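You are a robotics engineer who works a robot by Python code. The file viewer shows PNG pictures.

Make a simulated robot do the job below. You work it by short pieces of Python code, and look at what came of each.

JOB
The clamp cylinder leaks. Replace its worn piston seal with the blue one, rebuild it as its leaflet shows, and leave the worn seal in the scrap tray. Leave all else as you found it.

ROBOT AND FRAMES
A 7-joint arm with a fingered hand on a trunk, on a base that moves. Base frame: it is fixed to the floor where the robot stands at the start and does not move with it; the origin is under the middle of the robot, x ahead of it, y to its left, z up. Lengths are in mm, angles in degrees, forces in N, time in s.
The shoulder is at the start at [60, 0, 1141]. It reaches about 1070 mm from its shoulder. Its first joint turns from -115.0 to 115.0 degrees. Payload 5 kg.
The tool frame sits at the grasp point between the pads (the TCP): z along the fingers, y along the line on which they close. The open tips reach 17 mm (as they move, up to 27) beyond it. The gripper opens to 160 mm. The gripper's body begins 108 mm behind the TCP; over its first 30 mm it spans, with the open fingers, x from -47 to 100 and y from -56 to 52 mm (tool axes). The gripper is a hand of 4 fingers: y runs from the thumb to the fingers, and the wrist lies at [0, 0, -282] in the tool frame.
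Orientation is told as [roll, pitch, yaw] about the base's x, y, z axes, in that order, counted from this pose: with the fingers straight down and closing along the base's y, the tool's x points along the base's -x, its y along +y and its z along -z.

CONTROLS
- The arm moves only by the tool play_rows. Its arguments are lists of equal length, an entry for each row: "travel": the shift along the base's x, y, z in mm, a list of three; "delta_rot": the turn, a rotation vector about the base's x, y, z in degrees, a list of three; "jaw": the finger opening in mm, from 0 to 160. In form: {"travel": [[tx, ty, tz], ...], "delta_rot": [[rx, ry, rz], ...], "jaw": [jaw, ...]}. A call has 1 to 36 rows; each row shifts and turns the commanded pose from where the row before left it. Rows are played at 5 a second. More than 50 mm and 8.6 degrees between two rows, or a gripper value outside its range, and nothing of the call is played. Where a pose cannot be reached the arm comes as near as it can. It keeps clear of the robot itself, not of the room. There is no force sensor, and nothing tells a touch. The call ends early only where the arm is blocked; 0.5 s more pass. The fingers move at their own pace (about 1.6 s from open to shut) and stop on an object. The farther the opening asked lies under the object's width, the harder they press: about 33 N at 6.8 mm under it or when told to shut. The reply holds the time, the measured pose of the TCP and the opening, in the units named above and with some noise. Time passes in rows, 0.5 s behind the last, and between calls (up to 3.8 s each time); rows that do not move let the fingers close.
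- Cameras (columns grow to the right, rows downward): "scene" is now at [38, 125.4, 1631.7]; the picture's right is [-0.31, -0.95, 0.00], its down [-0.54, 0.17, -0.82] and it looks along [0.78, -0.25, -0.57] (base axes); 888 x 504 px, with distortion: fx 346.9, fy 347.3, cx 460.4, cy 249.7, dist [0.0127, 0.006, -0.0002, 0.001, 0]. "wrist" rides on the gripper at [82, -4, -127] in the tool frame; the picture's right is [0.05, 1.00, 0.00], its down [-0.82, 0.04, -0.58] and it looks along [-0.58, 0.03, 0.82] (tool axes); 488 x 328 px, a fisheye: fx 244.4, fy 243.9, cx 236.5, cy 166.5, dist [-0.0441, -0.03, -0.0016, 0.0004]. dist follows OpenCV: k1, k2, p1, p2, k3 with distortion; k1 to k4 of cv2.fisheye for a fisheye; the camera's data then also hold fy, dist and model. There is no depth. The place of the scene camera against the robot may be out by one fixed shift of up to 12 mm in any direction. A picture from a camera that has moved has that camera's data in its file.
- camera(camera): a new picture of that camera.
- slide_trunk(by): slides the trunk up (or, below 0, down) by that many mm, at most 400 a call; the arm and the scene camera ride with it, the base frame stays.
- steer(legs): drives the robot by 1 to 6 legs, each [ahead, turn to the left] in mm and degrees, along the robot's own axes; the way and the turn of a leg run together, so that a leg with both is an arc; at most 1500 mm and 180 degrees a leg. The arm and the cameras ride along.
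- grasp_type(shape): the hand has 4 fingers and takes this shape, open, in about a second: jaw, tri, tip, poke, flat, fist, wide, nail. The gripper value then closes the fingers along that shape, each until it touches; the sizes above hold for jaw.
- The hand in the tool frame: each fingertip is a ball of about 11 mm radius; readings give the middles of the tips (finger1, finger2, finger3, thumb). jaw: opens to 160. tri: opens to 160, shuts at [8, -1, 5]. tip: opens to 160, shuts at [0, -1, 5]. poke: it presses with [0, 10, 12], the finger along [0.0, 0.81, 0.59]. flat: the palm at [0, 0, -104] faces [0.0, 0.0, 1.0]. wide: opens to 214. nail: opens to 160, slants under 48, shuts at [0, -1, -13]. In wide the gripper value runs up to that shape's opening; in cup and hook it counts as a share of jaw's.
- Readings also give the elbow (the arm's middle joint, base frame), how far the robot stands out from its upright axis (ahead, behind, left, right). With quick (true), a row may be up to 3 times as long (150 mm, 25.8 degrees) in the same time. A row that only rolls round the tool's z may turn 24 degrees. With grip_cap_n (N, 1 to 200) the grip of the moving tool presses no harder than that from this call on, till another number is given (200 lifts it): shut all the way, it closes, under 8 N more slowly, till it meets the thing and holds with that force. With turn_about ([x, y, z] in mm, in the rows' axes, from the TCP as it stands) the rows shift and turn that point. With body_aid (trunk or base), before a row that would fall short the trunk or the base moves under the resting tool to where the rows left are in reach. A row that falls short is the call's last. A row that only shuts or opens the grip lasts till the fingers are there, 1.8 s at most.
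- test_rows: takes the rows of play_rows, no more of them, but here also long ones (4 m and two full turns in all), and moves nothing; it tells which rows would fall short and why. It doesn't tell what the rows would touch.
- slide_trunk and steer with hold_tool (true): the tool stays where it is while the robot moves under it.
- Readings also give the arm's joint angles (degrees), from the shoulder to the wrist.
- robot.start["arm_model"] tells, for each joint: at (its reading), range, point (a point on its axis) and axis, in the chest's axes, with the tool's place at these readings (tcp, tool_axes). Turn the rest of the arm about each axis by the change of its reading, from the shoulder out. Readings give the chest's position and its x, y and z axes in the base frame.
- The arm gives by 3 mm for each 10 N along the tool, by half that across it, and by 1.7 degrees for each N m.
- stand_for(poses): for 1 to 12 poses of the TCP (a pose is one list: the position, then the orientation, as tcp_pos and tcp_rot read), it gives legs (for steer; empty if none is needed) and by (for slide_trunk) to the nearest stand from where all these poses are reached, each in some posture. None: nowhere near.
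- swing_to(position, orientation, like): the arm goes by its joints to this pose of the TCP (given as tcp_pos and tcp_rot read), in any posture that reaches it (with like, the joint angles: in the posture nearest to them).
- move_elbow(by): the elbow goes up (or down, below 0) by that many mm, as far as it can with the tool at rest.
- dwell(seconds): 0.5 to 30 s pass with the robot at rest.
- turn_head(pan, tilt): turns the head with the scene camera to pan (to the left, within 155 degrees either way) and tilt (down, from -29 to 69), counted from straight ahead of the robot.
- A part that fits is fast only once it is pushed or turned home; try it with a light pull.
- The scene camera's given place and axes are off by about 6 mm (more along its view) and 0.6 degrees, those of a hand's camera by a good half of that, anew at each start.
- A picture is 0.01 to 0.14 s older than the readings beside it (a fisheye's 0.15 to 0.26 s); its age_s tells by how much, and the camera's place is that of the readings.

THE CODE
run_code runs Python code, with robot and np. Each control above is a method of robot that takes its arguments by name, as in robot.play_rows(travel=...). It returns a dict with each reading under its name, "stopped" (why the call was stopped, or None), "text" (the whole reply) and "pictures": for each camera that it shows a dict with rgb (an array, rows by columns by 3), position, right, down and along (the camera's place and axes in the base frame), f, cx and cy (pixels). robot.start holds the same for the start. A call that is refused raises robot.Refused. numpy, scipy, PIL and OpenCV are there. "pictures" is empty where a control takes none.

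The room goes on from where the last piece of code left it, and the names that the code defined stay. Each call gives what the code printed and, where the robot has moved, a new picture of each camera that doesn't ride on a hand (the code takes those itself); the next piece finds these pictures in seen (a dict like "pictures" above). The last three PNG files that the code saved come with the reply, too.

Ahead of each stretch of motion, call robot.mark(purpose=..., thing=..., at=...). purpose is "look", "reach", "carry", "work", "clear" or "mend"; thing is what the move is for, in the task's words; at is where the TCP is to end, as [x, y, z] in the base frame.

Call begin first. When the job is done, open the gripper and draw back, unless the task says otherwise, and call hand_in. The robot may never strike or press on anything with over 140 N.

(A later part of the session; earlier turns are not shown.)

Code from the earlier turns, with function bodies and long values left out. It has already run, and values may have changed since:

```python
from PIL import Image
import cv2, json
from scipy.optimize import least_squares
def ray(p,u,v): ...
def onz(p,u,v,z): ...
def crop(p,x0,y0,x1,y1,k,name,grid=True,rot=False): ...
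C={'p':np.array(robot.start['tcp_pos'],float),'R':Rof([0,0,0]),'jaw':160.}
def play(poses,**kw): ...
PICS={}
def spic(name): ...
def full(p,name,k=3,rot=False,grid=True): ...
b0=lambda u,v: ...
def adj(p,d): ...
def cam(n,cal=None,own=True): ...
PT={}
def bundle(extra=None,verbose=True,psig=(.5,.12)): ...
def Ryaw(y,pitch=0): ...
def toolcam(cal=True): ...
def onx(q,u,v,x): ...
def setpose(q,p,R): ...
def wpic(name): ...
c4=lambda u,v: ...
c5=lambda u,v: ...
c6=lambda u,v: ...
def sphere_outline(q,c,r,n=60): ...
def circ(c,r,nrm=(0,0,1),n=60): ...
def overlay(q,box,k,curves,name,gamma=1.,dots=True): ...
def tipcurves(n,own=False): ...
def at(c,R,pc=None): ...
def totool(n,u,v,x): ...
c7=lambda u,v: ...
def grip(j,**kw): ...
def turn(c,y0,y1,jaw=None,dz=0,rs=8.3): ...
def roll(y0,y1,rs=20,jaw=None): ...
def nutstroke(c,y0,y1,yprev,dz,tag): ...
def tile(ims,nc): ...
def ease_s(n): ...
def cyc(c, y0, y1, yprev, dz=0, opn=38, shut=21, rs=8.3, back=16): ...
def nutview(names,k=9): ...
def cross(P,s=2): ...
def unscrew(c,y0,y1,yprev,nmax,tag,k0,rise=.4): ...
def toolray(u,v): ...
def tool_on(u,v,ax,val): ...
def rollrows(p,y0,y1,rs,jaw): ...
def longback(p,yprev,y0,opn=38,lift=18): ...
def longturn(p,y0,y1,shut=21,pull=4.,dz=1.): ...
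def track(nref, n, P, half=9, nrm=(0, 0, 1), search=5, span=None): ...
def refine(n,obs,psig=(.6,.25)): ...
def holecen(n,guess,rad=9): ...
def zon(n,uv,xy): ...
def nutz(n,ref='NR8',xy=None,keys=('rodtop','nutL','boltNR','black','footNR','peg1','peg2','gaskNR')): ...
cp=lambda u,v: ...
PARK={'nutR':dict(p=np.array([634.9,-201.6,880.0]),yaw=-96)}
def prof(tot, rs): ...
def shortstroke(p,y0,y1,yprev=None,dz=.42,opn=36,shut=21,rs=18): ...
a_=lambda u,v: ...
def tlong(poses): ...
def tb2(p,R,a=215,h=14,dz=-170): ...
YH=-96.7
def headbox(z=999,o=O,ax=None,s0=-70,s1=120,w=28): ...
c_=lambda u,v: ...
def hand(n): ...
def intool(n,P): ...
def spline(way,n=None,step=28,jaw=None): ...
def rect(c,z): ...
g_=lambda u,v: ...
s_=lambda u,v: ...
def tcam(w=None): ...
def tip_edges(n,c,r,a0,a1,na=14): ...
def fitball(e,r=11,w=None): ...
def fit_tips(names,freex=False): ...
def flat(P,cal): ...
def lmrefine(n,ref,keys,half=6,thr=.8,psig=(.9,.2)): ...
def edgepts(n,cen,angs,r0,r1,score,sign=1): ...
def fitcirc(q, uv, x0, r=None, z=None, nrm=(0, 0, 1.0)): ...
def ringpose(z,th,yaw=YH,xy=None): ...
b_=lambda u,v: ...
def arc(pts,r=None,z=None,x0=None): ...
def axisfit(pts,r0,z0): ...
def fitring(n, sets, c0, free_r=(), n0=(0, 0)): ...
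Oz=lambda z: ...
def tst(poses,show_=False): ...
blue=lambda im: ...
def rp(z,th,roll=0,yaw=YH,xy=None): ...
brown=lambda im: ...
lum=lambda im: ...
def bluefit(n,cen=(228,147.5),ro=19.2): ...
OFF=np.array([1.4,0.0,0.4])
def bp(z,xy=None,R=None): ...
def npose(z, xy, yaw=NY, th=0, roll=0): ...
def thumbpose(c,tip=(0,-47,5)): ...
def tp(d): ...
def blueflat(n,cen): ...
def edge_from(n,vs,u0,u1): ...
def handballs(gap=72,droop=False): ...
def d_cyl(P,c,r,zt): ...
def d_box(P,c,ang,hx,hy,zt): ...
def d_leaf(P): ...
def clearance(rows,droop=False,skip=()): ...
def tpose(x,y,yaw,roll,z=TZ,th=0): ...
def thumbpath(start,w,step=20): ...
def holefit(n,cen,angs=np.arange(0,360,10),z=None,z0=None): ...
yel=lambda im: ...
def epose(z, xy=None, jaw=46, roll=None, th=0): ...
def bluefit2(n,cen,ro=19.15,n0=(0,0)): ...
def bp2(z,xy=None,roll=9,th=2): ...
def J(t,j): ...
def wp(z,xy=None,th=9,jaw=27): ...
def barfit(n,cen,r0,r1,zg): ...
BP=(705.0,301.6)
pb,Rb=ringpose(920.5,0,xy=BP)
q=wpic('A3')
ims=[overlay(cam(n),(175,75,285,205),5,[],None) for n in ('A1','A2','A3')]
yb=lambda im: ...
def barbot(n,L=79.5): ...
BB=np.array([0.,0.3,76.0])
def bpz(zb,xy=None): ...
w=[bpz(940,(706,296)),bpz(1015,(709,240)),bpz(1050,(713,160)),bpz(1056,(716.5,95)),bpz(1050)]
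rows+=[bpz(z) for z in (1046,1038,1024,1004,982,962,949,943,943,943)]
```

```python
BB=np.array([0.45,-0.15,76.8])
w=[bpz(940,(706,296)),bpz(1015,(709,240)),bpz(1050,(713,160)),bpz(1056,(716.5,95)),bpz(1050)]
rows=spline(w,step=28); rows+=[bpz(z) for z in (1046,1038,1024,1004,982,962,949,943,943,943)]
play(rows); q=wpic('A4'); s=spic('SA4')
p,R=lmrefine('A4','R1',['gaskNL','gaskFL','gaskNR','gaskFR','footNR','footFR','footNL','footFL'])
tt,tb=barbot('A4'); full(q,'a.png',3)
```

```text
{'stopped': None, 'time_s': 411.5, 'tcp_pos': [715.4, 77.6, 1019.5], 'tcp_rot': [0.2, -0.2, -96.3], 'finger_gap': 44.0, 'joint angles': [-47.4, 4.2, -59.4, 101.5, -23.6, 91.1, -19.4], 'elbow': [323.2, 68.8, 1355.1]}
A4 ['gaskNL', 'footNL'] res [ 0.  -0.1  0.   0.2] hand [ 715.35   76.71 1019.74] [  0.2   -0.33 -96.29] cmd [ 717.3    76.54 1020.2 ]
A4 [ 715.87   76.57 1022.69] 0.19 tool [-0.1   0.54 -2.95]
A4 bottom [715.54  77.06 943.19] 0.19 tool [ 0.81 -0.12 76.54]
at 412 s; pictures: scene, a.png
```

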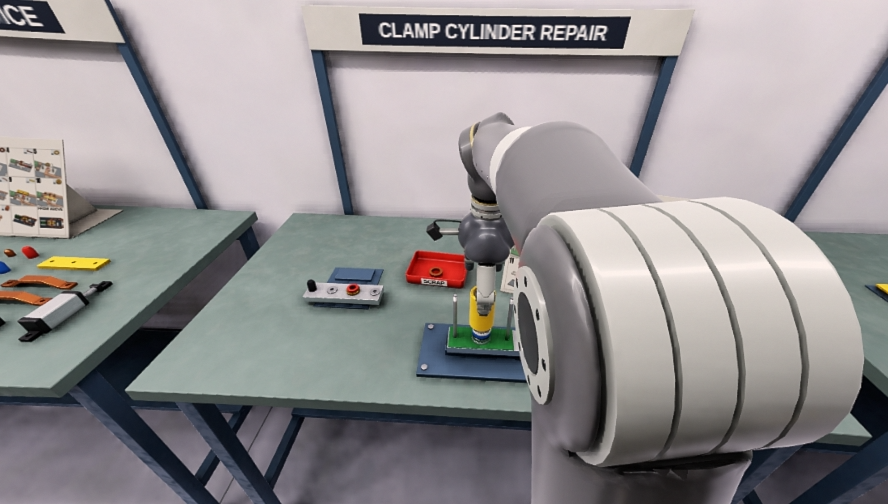

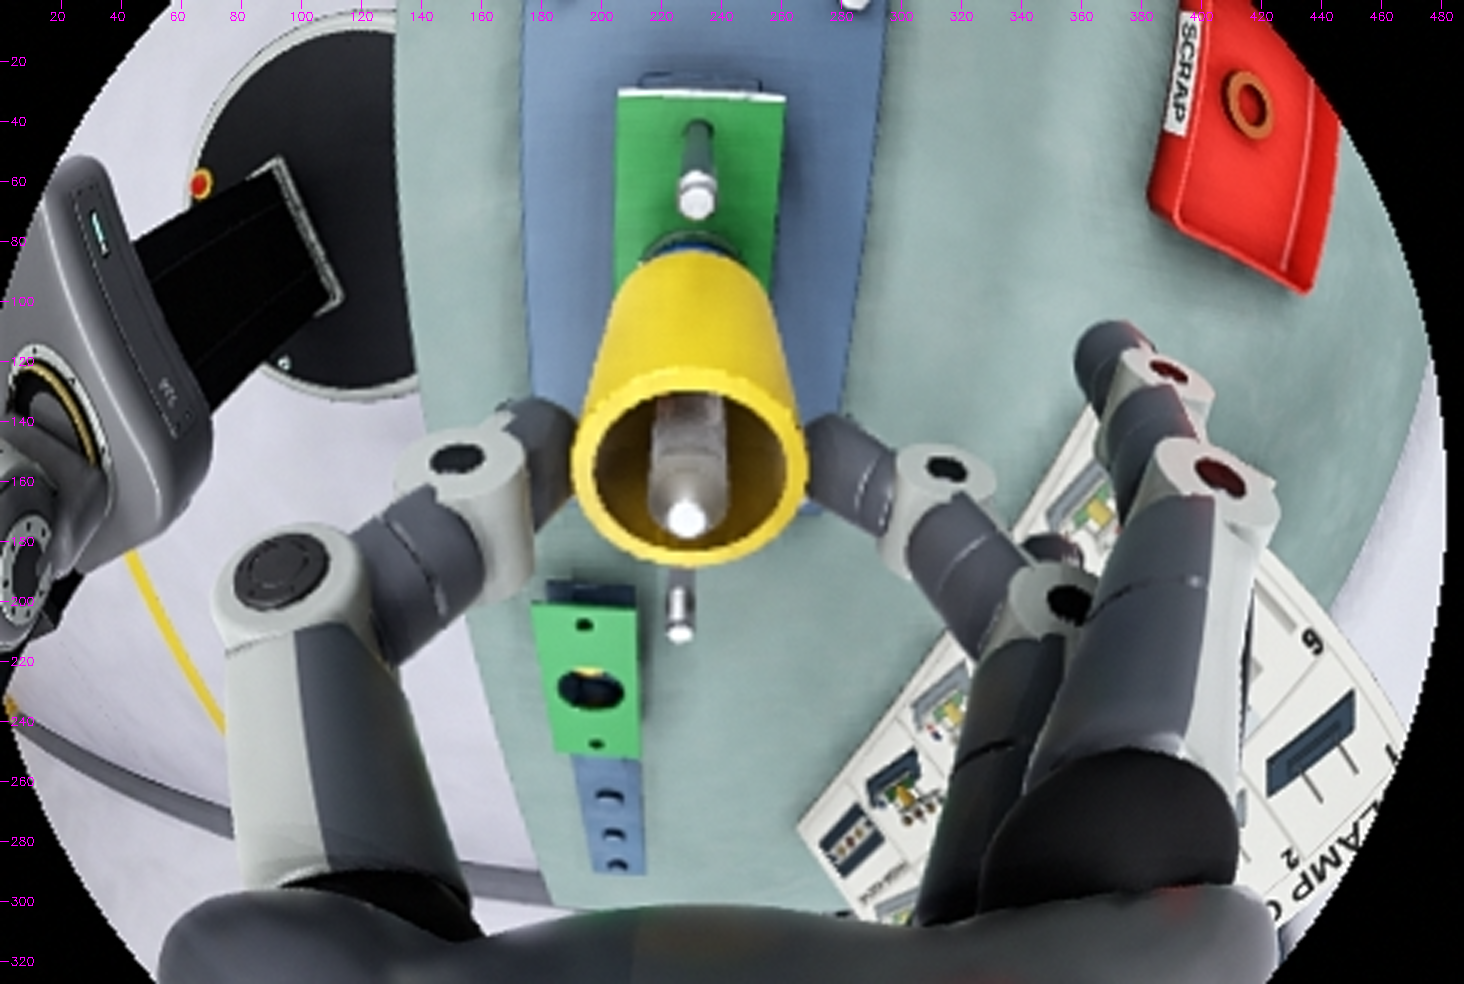

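```python
p,R=lmrefine('A4','G1',['tieL','tieR','rodtop','gaskNL','gaskFL','footNL','footFL'],thr=.7)
tt,tb=barbot('A4'); q=cam('A4')
cb=p+R@tb
print('rod top seen',onz(q,228.3,172.7,1038.7).round(2),'tieL',onz(q,231.7,67.3,1016.1).round(2),'tieR',onz(q,226.3,210.7,1016.1).round(2))
a=overlay(q,(200,60,262,115),16,[circ([715.8,77,917.5],19.15),circ([715.8,77,898],20),circ(cb,24.5)],None)
b=overlay(q,(200,140,262,220),12,[circ(PT['rodtop'],4),circ(PT['tieR'],2.75)],None)
Image.fromarray(tile([a,b],2)).save('a.png'); crop(PICS['SA4'],455,295,510,355,20,'b.png')
```

```text
A4 ['tieL', 'tieR', 'rodtop', 'gaskNL', 'gaskFL', 'footNL', 'footFL'] res [ 0.6  0.   0.4 -0.  -0.5  0.2 -0.2 -0.1 -0.  -0.1 -0.1 -0.  -0.  -0. ] hand [ 716.42   75.65 1021.56] [  0.13  -0.2  -96.19] cmd [ 717.3    76.54 1020.2 ]
A4 [ 716.94   75.44 1024.42] 0.19 tool [-0.16  0.55 -2.86]
A4 bottom [716.53  76.15 944.92] 0.19 tool [ 0.77 -0.12 76.64]
rod top seen [ 716.38   75.26 1038.7 ] tieL [ 721.9   130.49 1016.1 ] tieR [ 710.16   20.6  1016.1 ]
at 412 s; pictures: a.png, b.png
```

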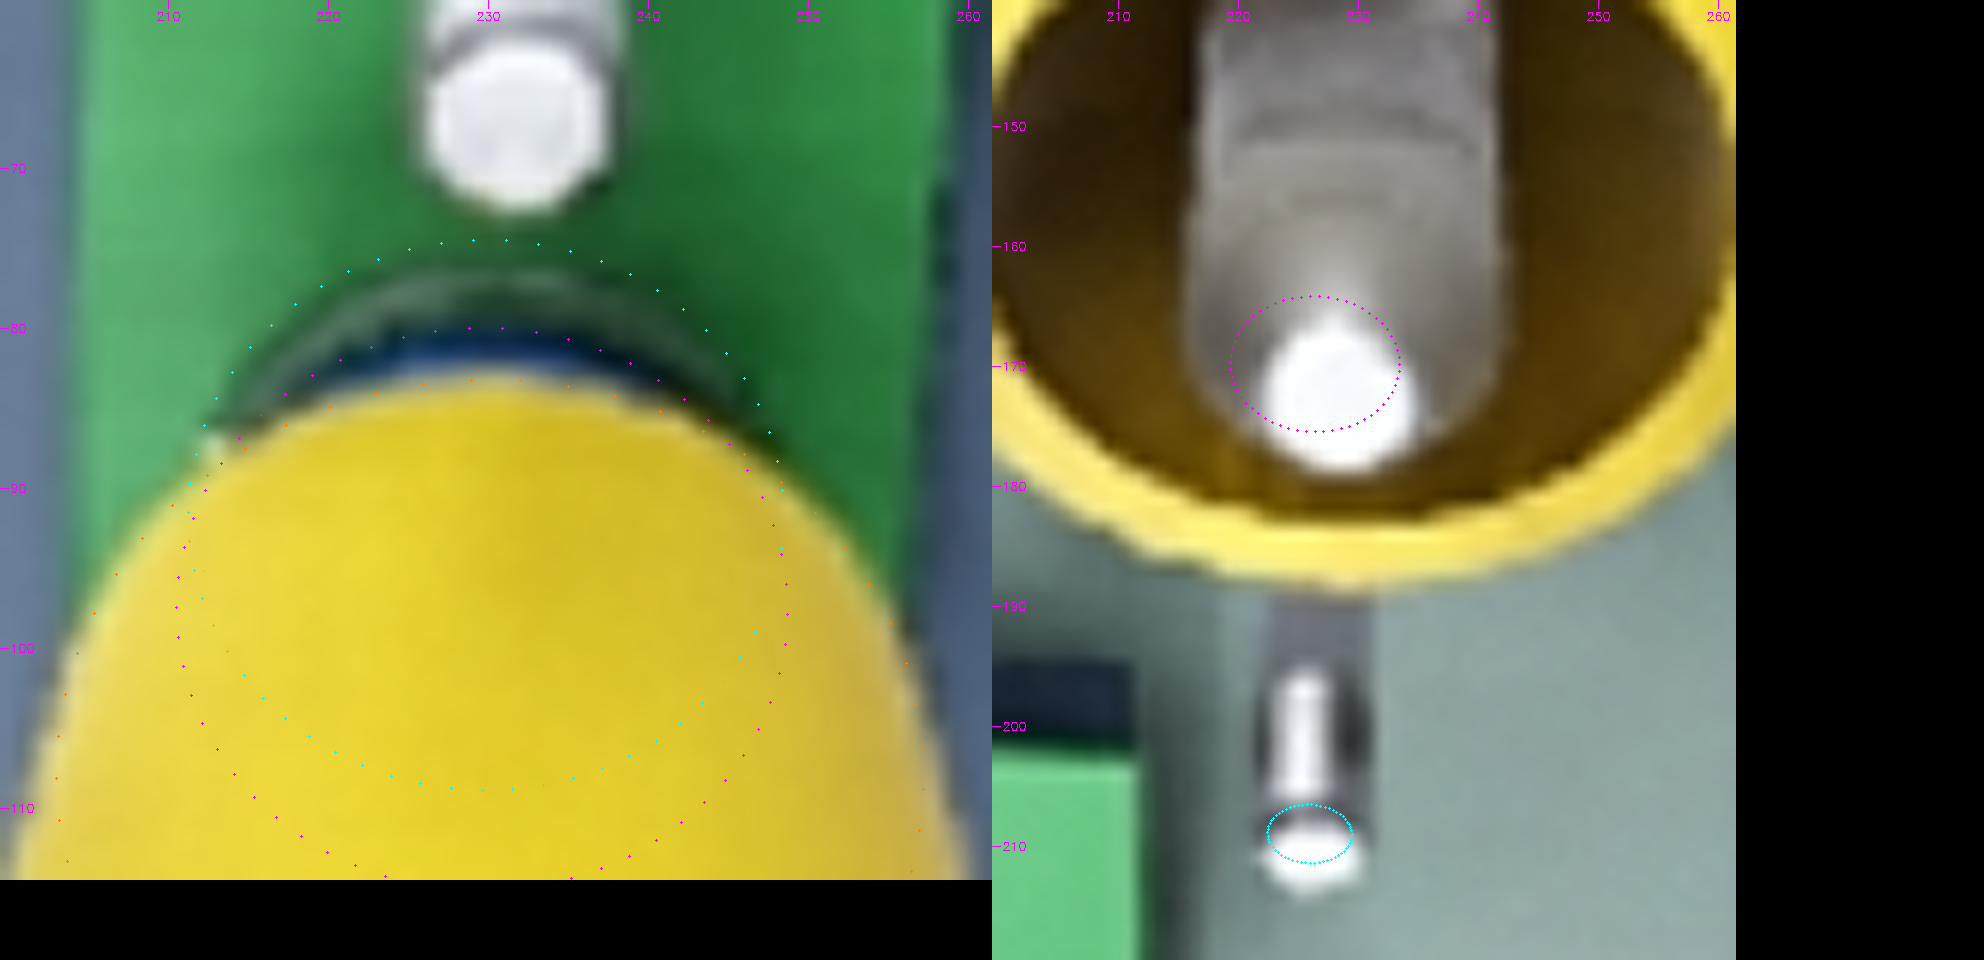

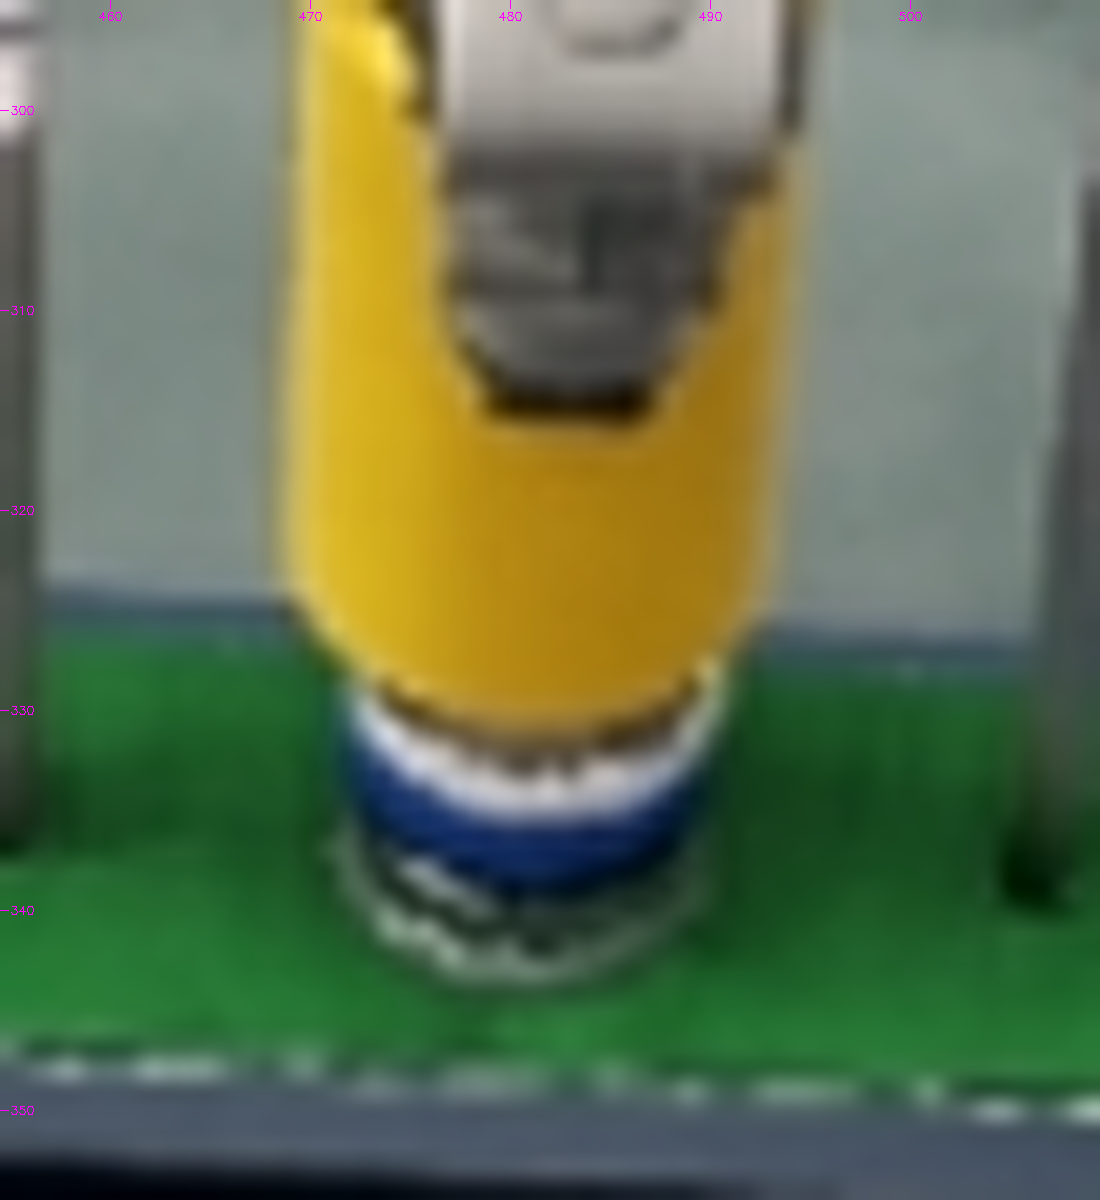

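```python
xy=np.array([715.8,77.0])+OFF[:2]+[-0.3,-0.8]
robot.mark(purpose='carry',thing='barrel',at=bpz(898,xy)[0].round(1).tolist())
play([bpz(z,xy) for z in (940,936,932.5,929.5,926.5,923,919,915,911,911)]); q=wpic('A5'); s=spic('SA5')
tt,tb=barbot('A5'); print(C['p'])
a=overlay(cam('A5'),(180,60,280,200),7,[],None); b=overlay(s,(455,295,510,355),16,[],None)
Image.fromarray(tile([a,b],2)).save('a.png')
```

```text
{'stopped': None, 'time_s': 413.9, 'tcp_pos': [715.7, 76.4, 989.8], 'tcp_rot': [0.2, -0.2, -96.2], 'finger_gap': 44.0, 'joint angles': [-46.2, 5.6, -59.0, 105.2, -20.0, 85.4, -18.5], 'elbow': [328.5, 71.8, 1353.2]}
A5 [716.28  76.79 993.84] 3.02 tool [ 0.44  0.55 -4.04]
A5 bottom [715.77  77.26 914.34] 1.87 tool [ 1.12 -0.29 75.46]
[716.99647377  75.7355726  988.2       ]
at 414 s; pictures: scene, a.png
```

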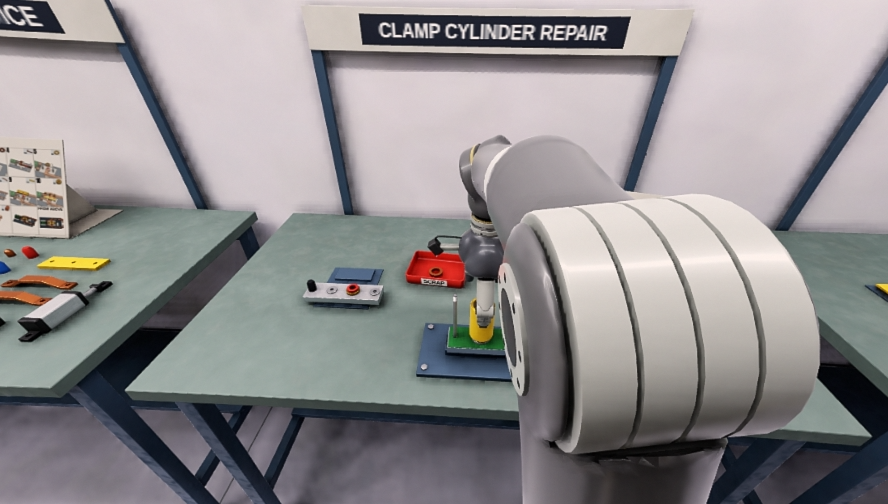

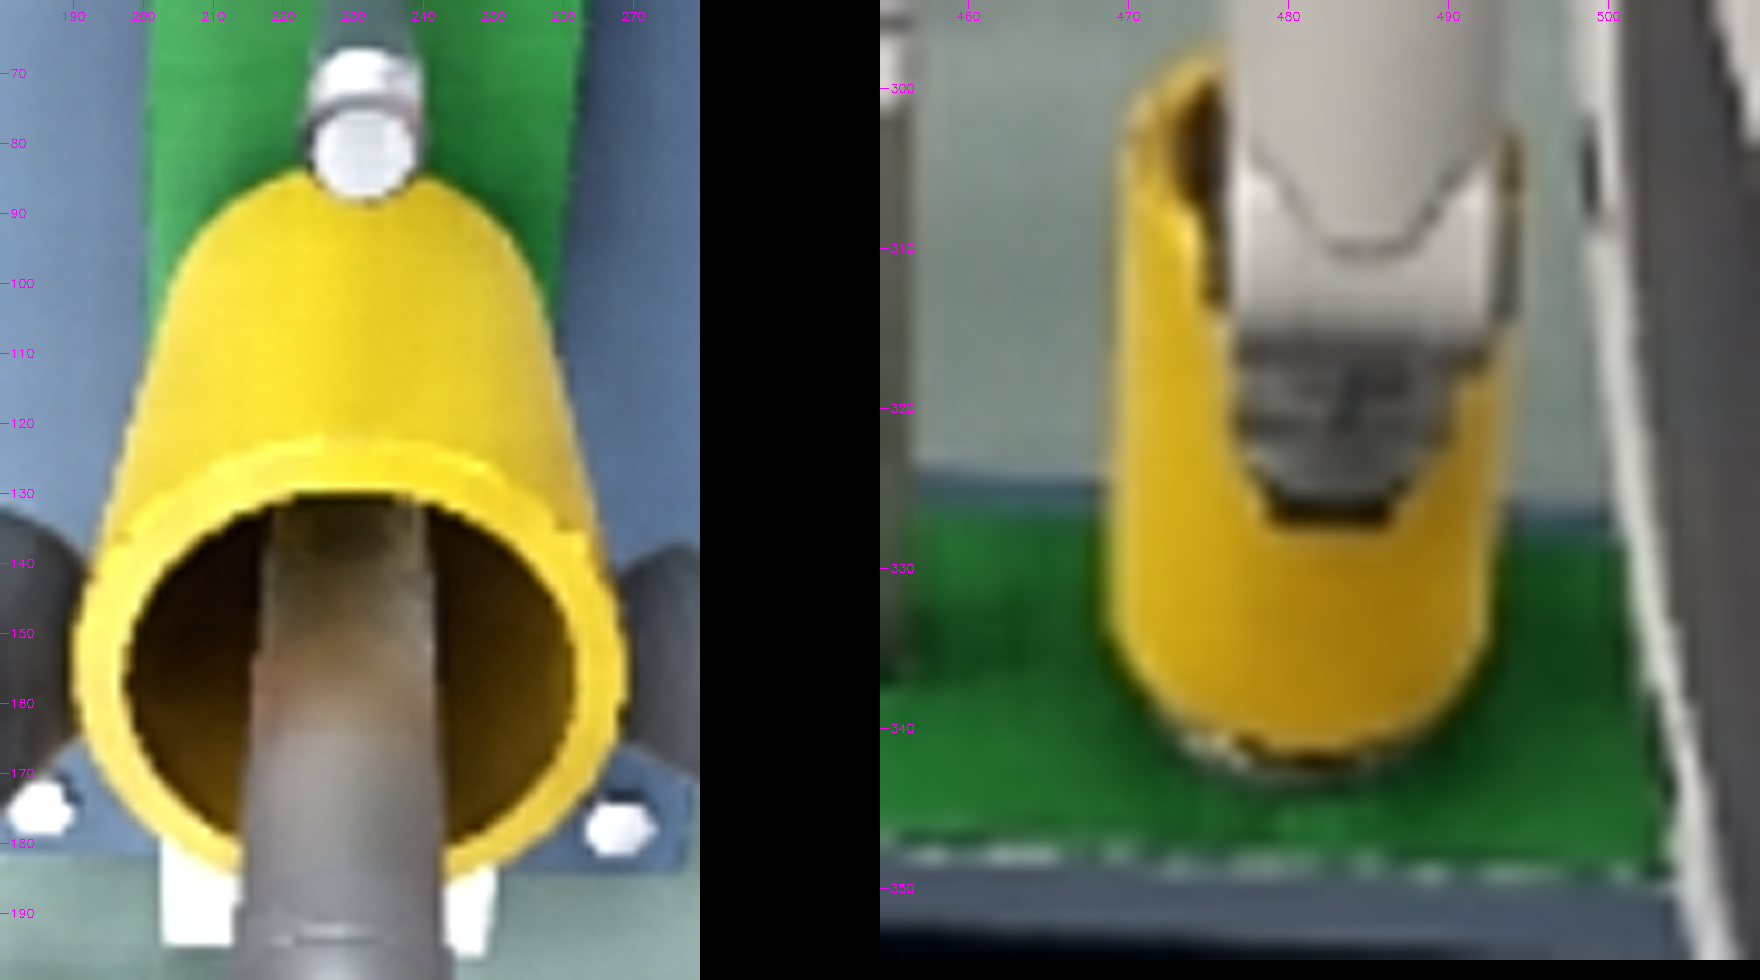

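```python
play([bpz(z,xy) for z in (908,904.5,901,898,896,895,895)]); q=wpic('A6'); print(C['p'])
robot.mark(purpose='clear',thing='barrel',at=C['p'].round(1).tolist())
pz=bpz(897.5,xy)[0]
play([(pz,C['R'],38),(pz,C['R'],68),(pz,C['R'],68)]); q=wpic('A7'); s=spic('SA7')
p,R=lmrefine('A7','B1',['gaskNL','gaskFL','footNL','footFL','tieL','boltNR','boltFR'],thr=.7)
def barfit2(n,cen,zg):
    eb=edgepts(n,cen,np.r_[np.arange(-50,60,10),np.arange(120,235,10)],24,38,lambda im: im[:,:,1]+im[:,:,0],1)
    g=onz(cam(n),*cen,zg); c,_,e=fitcirc(cam(n),eb,g,r=20); print(n,c,e,'tool',intool(n,c).round(2)); return c
barfit2('A6',(229.5,157),978); barfit2('A7',(229.5,157),978); barfit2('B1',(229.5,160),978); print(PICS['B1']['cmd'][0],PICS['A7']['cmd'][0])
ims=[overlay(cam(n),(175,60,285,205),5,[circ(Oz(897.7),24.5),circ(Oz(977.5),20)],None) for n in ('A6','A7','B1')]
Image.fromarray(tile(ims,3)).save('a.png')
```

```text
{'stopped': None, 'time_s': 415.4, 'tcp_pos': [715.9, 75.5, 975.0], 'tcp_rot': [0.3, -0.2, -96.2], 'finger_gap': 44.0, 'joint angles': [-45.6, 6.3, -58.7, 106.9, -18.2, 82.7, -18.2], 'elbow': [333.1, 75.4, 1355.8]}
[716.99647377  75.7355726  972.2       ]
{'stopped': None, 'time_s': 417.0, 'tcp_pos': [716.0, 75.5, 975.3], 'tcp_rot': [0.2, -0.2, -96.2], 'finger_gap': 67.1, 'joint angles': [-45.6, 6.3, -58.7, 106.8, -18.3, 82.8, -18.2], 'elbow': [333.1, 75.4, 1355.8]}
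A7 ['gaskNL', 'gaskFL', 'footNL', 'footFL', 'tieL', 'boltNR', 'boltFR'] res [-0.1  0.2  0.1 -0.   0.2  0.1  0.1 -0.3 -0.  -0.1  0.2  0.  -0.6  0.1] hand [716.25  76.05 974.87] [  0.25  -0.26 -96.31] cmd [717.    75.74 974.7 ]
A6 [716.39  75.41 978.29] 0.15 tool [-0.05  0.51 -3.29]
A7 [716.98  75.93 977.92] 0.1 tool [-0.05  0.75 -3.05]
B1 [716.4   76.07 978.39] 0.14 tool [-0.06 -0.28 -7.59]
[717.3  76.7 971. ] [716.99647377  75.7355726  974.7       ]
at 417 s; pictures: scene, a.png
```

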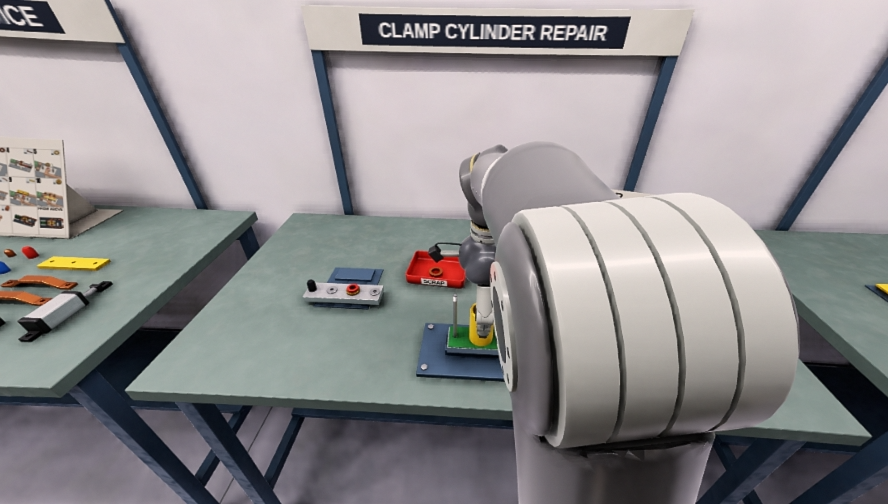

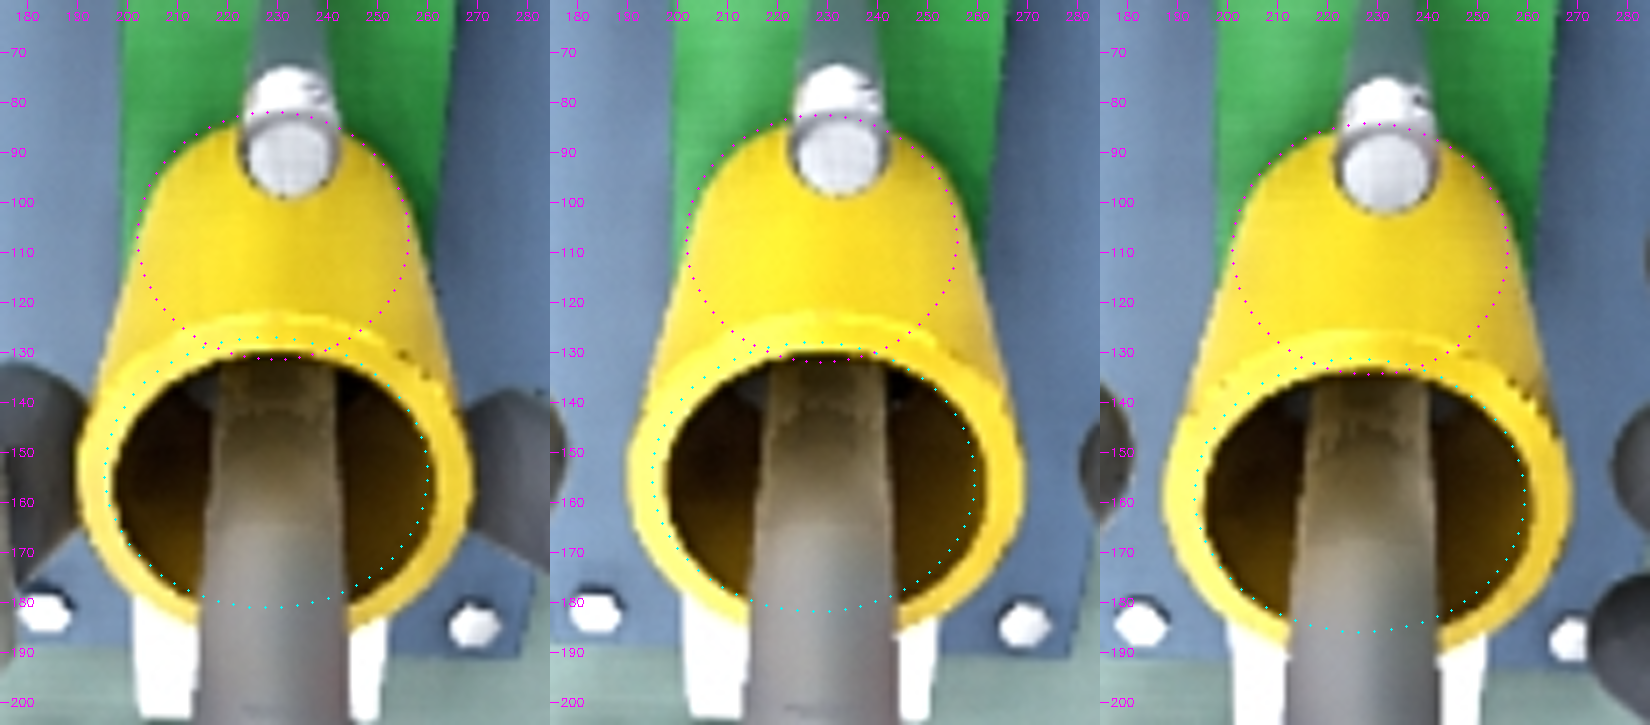

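```python
ims=[]
for n in ('G1','G2','G3','G5','G6','G7'):
    im=overlay(cam(n),(110,20,360,260),2.6 if 0 else 3,[],None); cv2.putText(im,n,(40,60),0,1.2,(255,0,0),2); ims.append(im); print(n,PICS[n]['cmd'][0].round(1),PICS[n]['cmd'][2],hand(n)[0].round(1),PICS[n]['tips'])
Image.fromarray(tile(ims,3)[:, :]).resize((1950,1248)).save('a.png')
```

```text
G1 [717.2  76.6 986.2] 66 [716.8  76.1 986.1] [[29.6, 43.8, 6.4], [0.5, 44.2, 5.9], [-30.0, 44.3, 6.2], [0.1, -45.0, 4.4]]
G2 [717.5  76.6 987.2] 44 [715.3  76.6 986.9] [[29.5, 38.2, 5.7], [-0.2, 36.0, 4.6], [-29.9, 36.2, 5.7], [-0.3, -38.0, 4.1]]
G3 [717.5  76.6 997.2] 44 [716.3  75.5 997.1] [[29.5, 38.2, 5.7], [-0.2, 36.0, 4.6], [-29.9, 36.2, 5.7], [-0.3, -38.0, 4.1]]
G5 [ 640.7 -161.8  905.6] 44.0 [ 639.3 -162.5  905.1] [[29.5, 38.2, 5.7], [-0.2, 36.0, 4.6], [-29.9, 36.2, 5.7], [-0.3, -38.0, 4.1]]
G6 [ 640.7 -161.8  886.6] 44 [ 639.7 -163.1  886.6] [[30.4, 36.6, 6.8], [-0.2, 36.0, 4.6], [-29.9, 36.2, 5.7], [0.1, -39.1, 4.0]]
G7 [ 640.7 -161.8  886.6] 68 [ 639.7 -163.1  886.4] [[29.9, 43.6, 7.0], [0.4, 43.4, 6.3], [-30.1, 44.0, 6.4], [0.0, -46.3, 4.5]]
at 417 s; pictures: a.png
```

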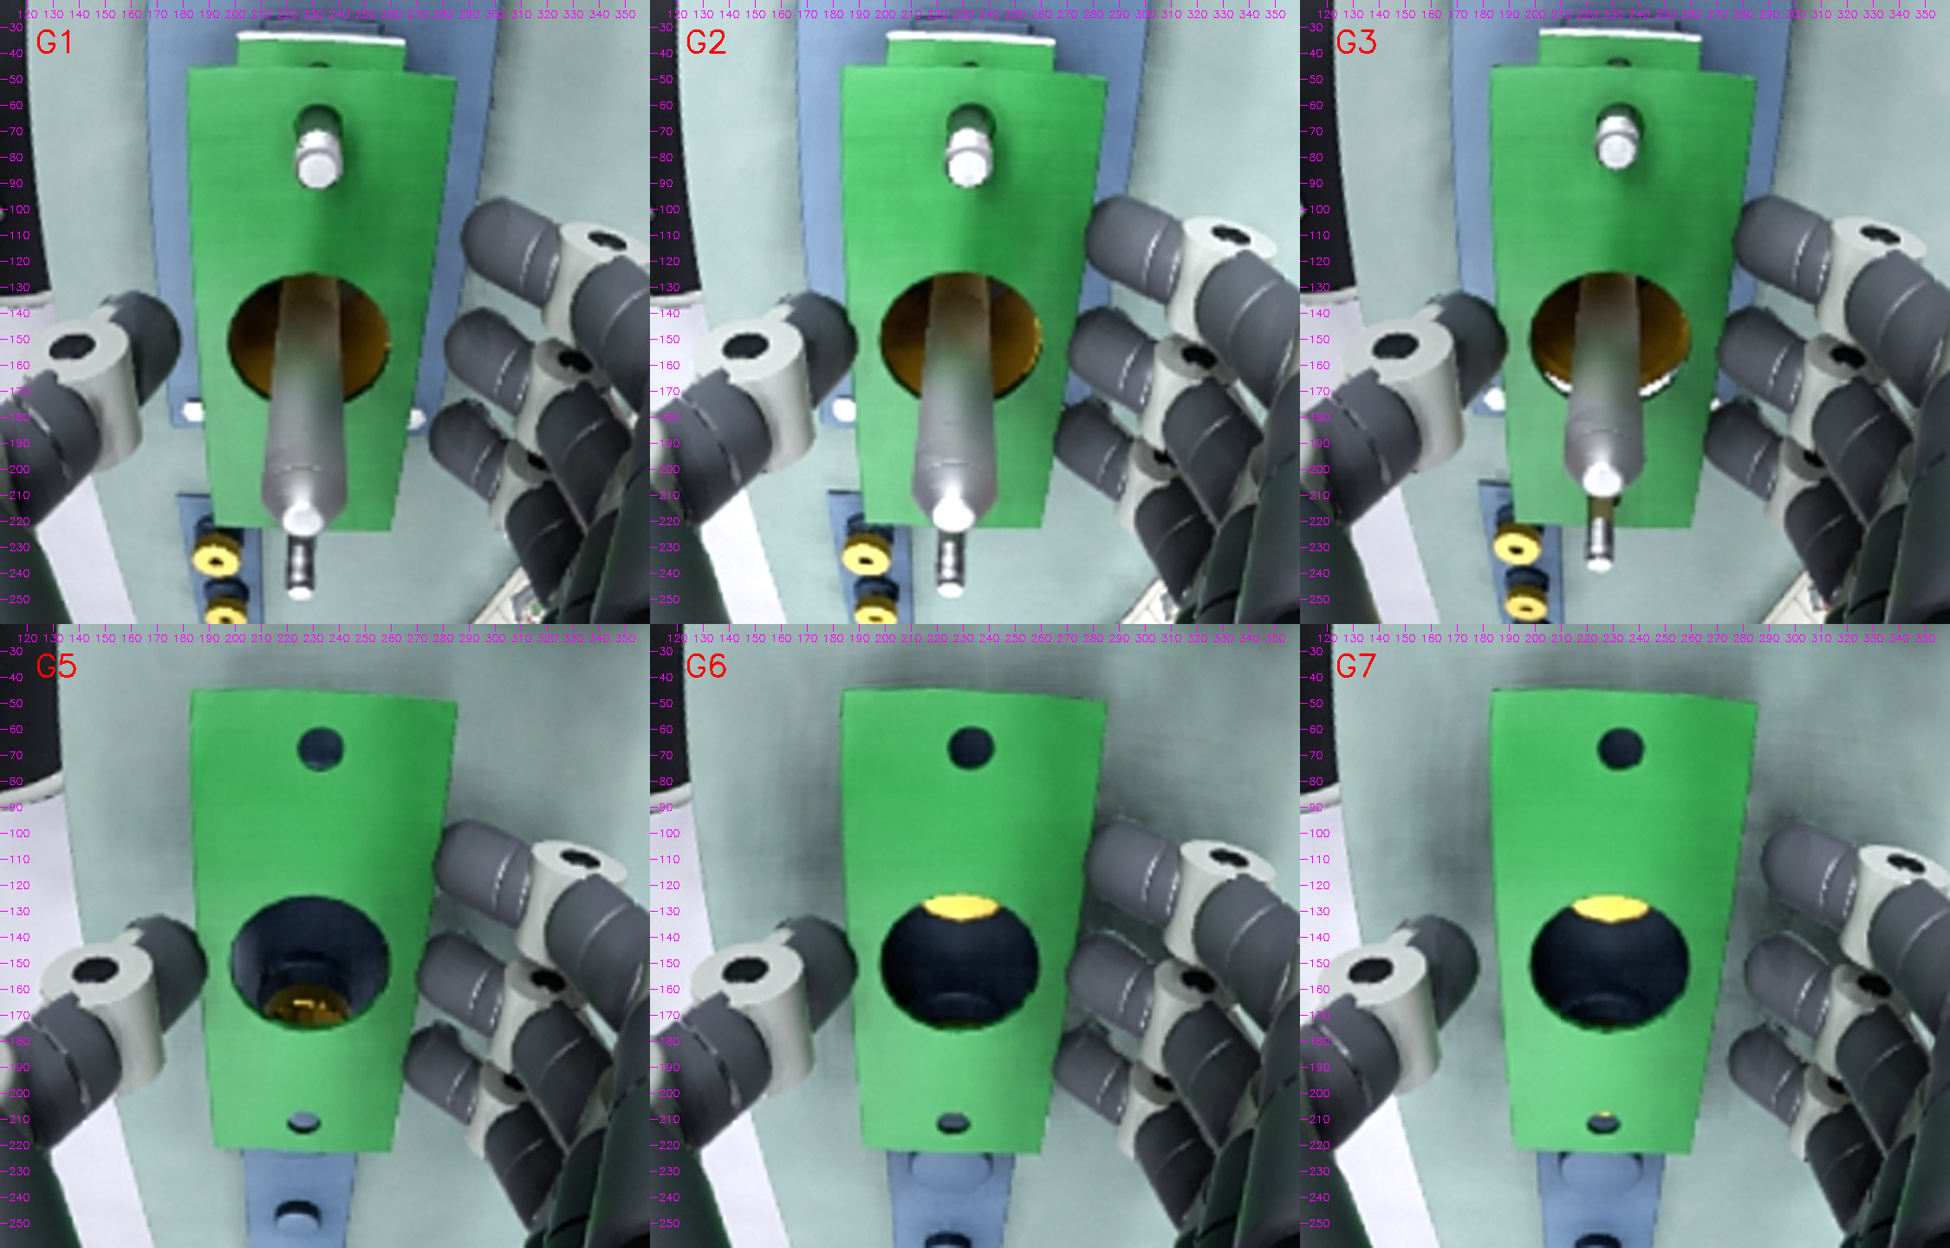

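```python
pg=PARK['gasket']['p'].copy(); RY=Ryaw(YH)
robot.mark(purpose='reach',thing='upper green gasket',at=pg.round(1).tolist())
r=robot.grasp_type(shape='jaw'); C['jaw']=160.
p0=C['p'].copy()
w=[(p0+[0,0,50],RY,125),(p0+[-2,-8,88],RY,100),(np.array([700,15,1068]),RY,80),(np.array([668,-85,1035]),RY,68),(np.array([645,-150,960]),RY,68),(pg+[0,0,22],RY,68)]
rows=spline(w,step=30); rows+=[rows[-1]]*2
print(len(rows),[ (r[0]).round(0).tolist() for r in rows])
t=tst(rows+[(pg,RY,68)],True); print(t)
if t.startswith('every'):
    play(rows); q=wpic('J0'); s=spic('SJ0'); full(q,'a.png',3); crop(s,440,275,545,360,12,'b.png')
```

```text
19 [[717.0, 76.0, 982.0], [717.0, 76.0, 998.0], [717.0, 76.0, 1022.0], [716.0, 71.0, 1055.0], [712.0, 57.0, 1065.0], [703.0, 25.0, 1068.0], [694.0, -3.0, 1066.0], [686.0, -31.0, 1060.0], [677.0, -58.0, 1049.0], [669.0, -82.0, 1037.0], [661.0, -104.0, 1021.0], [654.0, -125.0, 1000.0], [648.0, -142.0, 976.0], [644.0, -153.0, 951.0], [642.0, -159.0, 930.0], [641.0, -161.0, 915.0], [641.0, -162.0, 909.0], [641.0, -162.0, 909.0], [641.0, -162.0, 909.0]]
every row is in reach
fingertips at the last pose, as now bent (base frame): [[735.0, -141.0, 881.0], [728.0, -171.0, 881.0], [728.0, -201.0, 881.0], [551.0, -152.0, 880.0]]
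{'stopped': None, 'time_s': 421.9, 'tcp_pos': [640.4, -159.8, 908.9], 'tcp_rot': [0.2, -0.2, -96.3], 'finger_gap': 68.2, 'joint angles': [-28.1, 10.7, -76.6, 117.3, -7.8, 71.1, -53.4], 'elbow': [358.1, 68.4, 1349.6]}
at 422 s; pictures: scene, a.png, b.png
```

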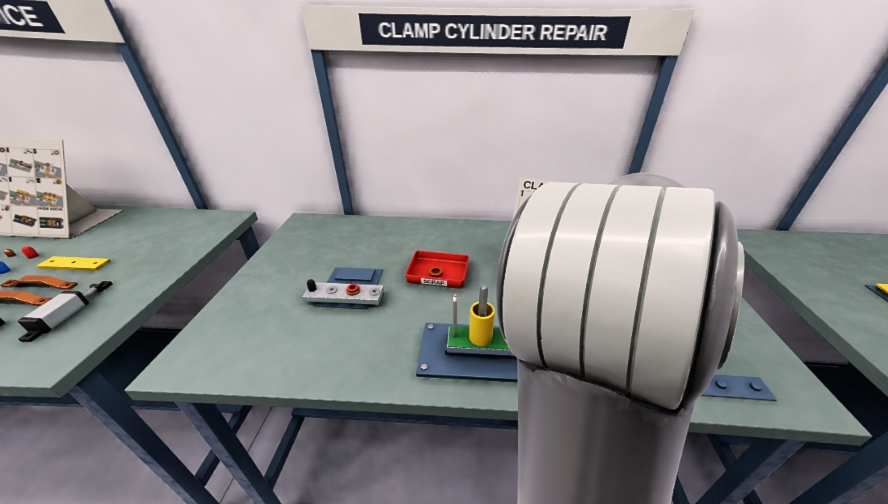

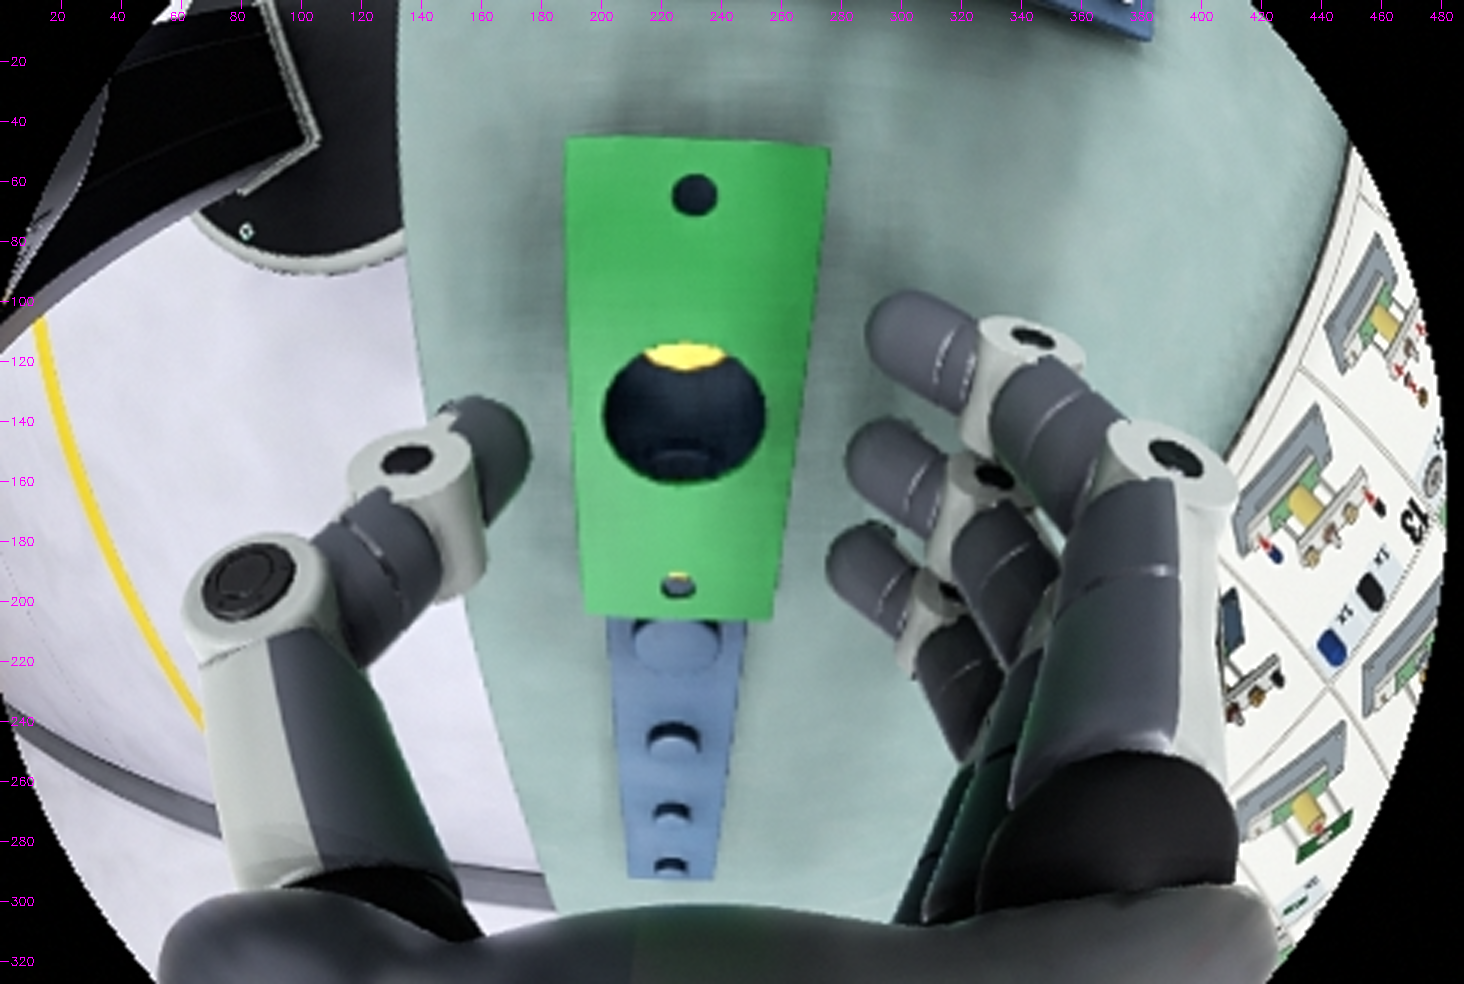

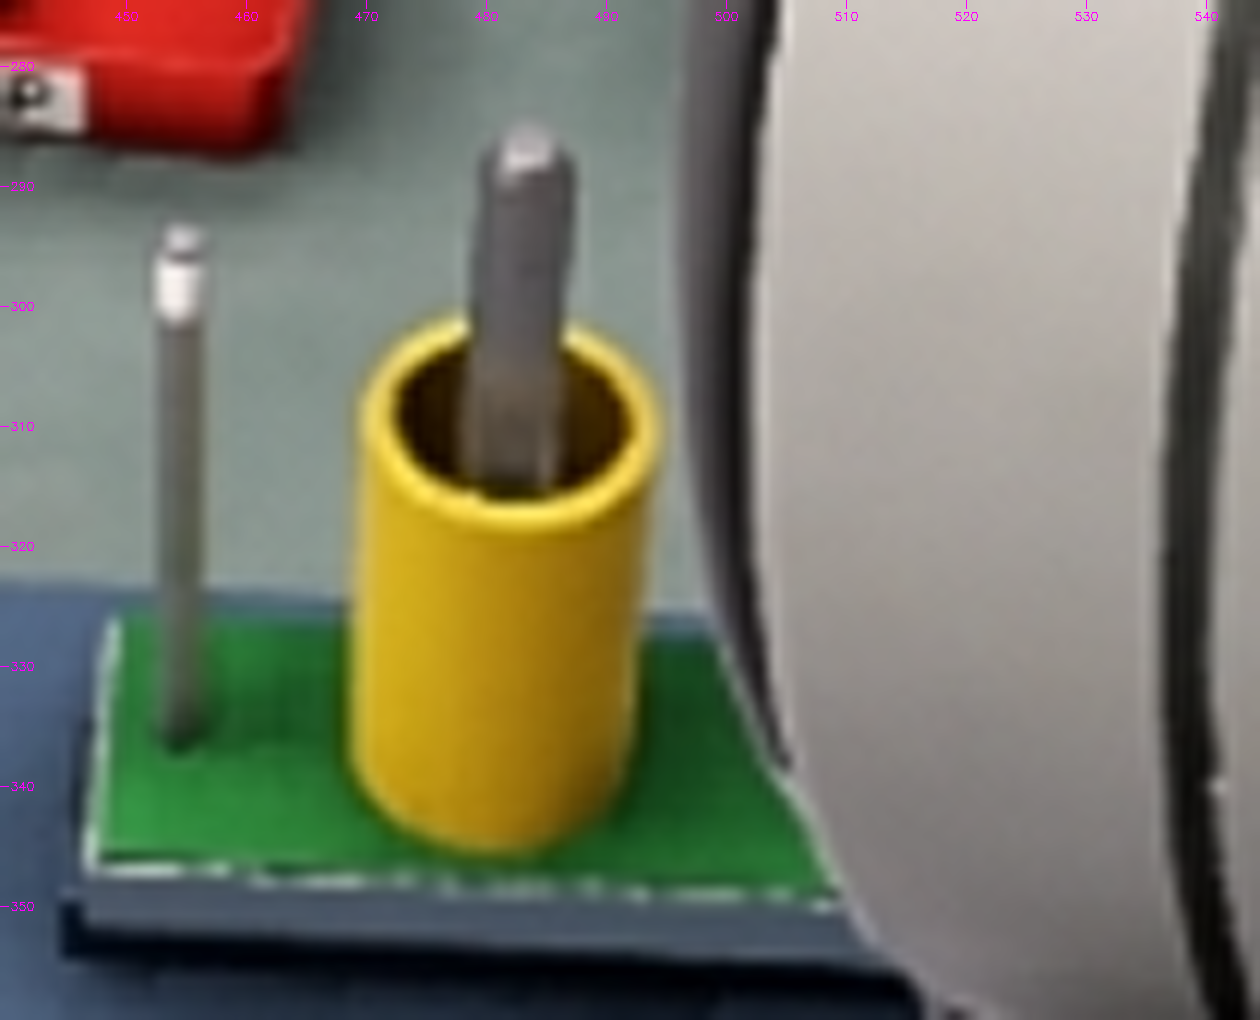

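```python
def greenhole(n,guess,rad):
    g=PICS[n]['rgb'][:,:,1].astype(float)-PICS[n]['rgb'][:,:,0]*.7-PICS[n]['rgb'][:,:,2]*.3; u0,v0=guess
    for _ in range(4):
        V,U=np.mgrid[:g.shape[0],:g.shape[1]]; m=(U-u0)**2+(V-v0)**2<rad**2
        hi=np.percentile(g[m],85); w=np.clip((hi*.8-g)/(hi*.55),0,1)*m
        u0,v0=(w*U).sum()/w.sum(),(w*V).sum()/w.sum()
    return np.array([u0,v0]).round(2)
play([(pg+[0,0,d],RY,68) for d in (15,7,2,0,0)]); q=wpic('J1')
for n in ('G5','G6','G7','J1'): print(n,greenhole(n,(232.5,67.5),13),greenhole(n,(226,211),9.5))
ims=[overlay(cam(n),(150,30,330,240),5,[],None) for n in ('G7','J1')]
Image.fromarray(tile(ims,2)).save('a.png')
```

```text
{'stopped': None, 'time_s': 423.0, 'tcp_pos': [638.5, -160.6, 888.2], 'tcp_rot': [0.2, -0.2, -96.2], 'finger_gap': 68.2, 'joint angles': [-24.6, 13.2, -73.9, 119.1, -3.8, 67.9, -55.1], 'elbow': [371.6, 72.3, 1344.9]}
G5 [232.96  67.44] [226.27 211.23]
G6 [233.02  67.18] [226.1  211.39]
G7 [232.98  67.49] [226.08 211.47]
J1 [232.08  70.49] [225.81 211.68]
at 423 s; pictures: scene, a.png
```

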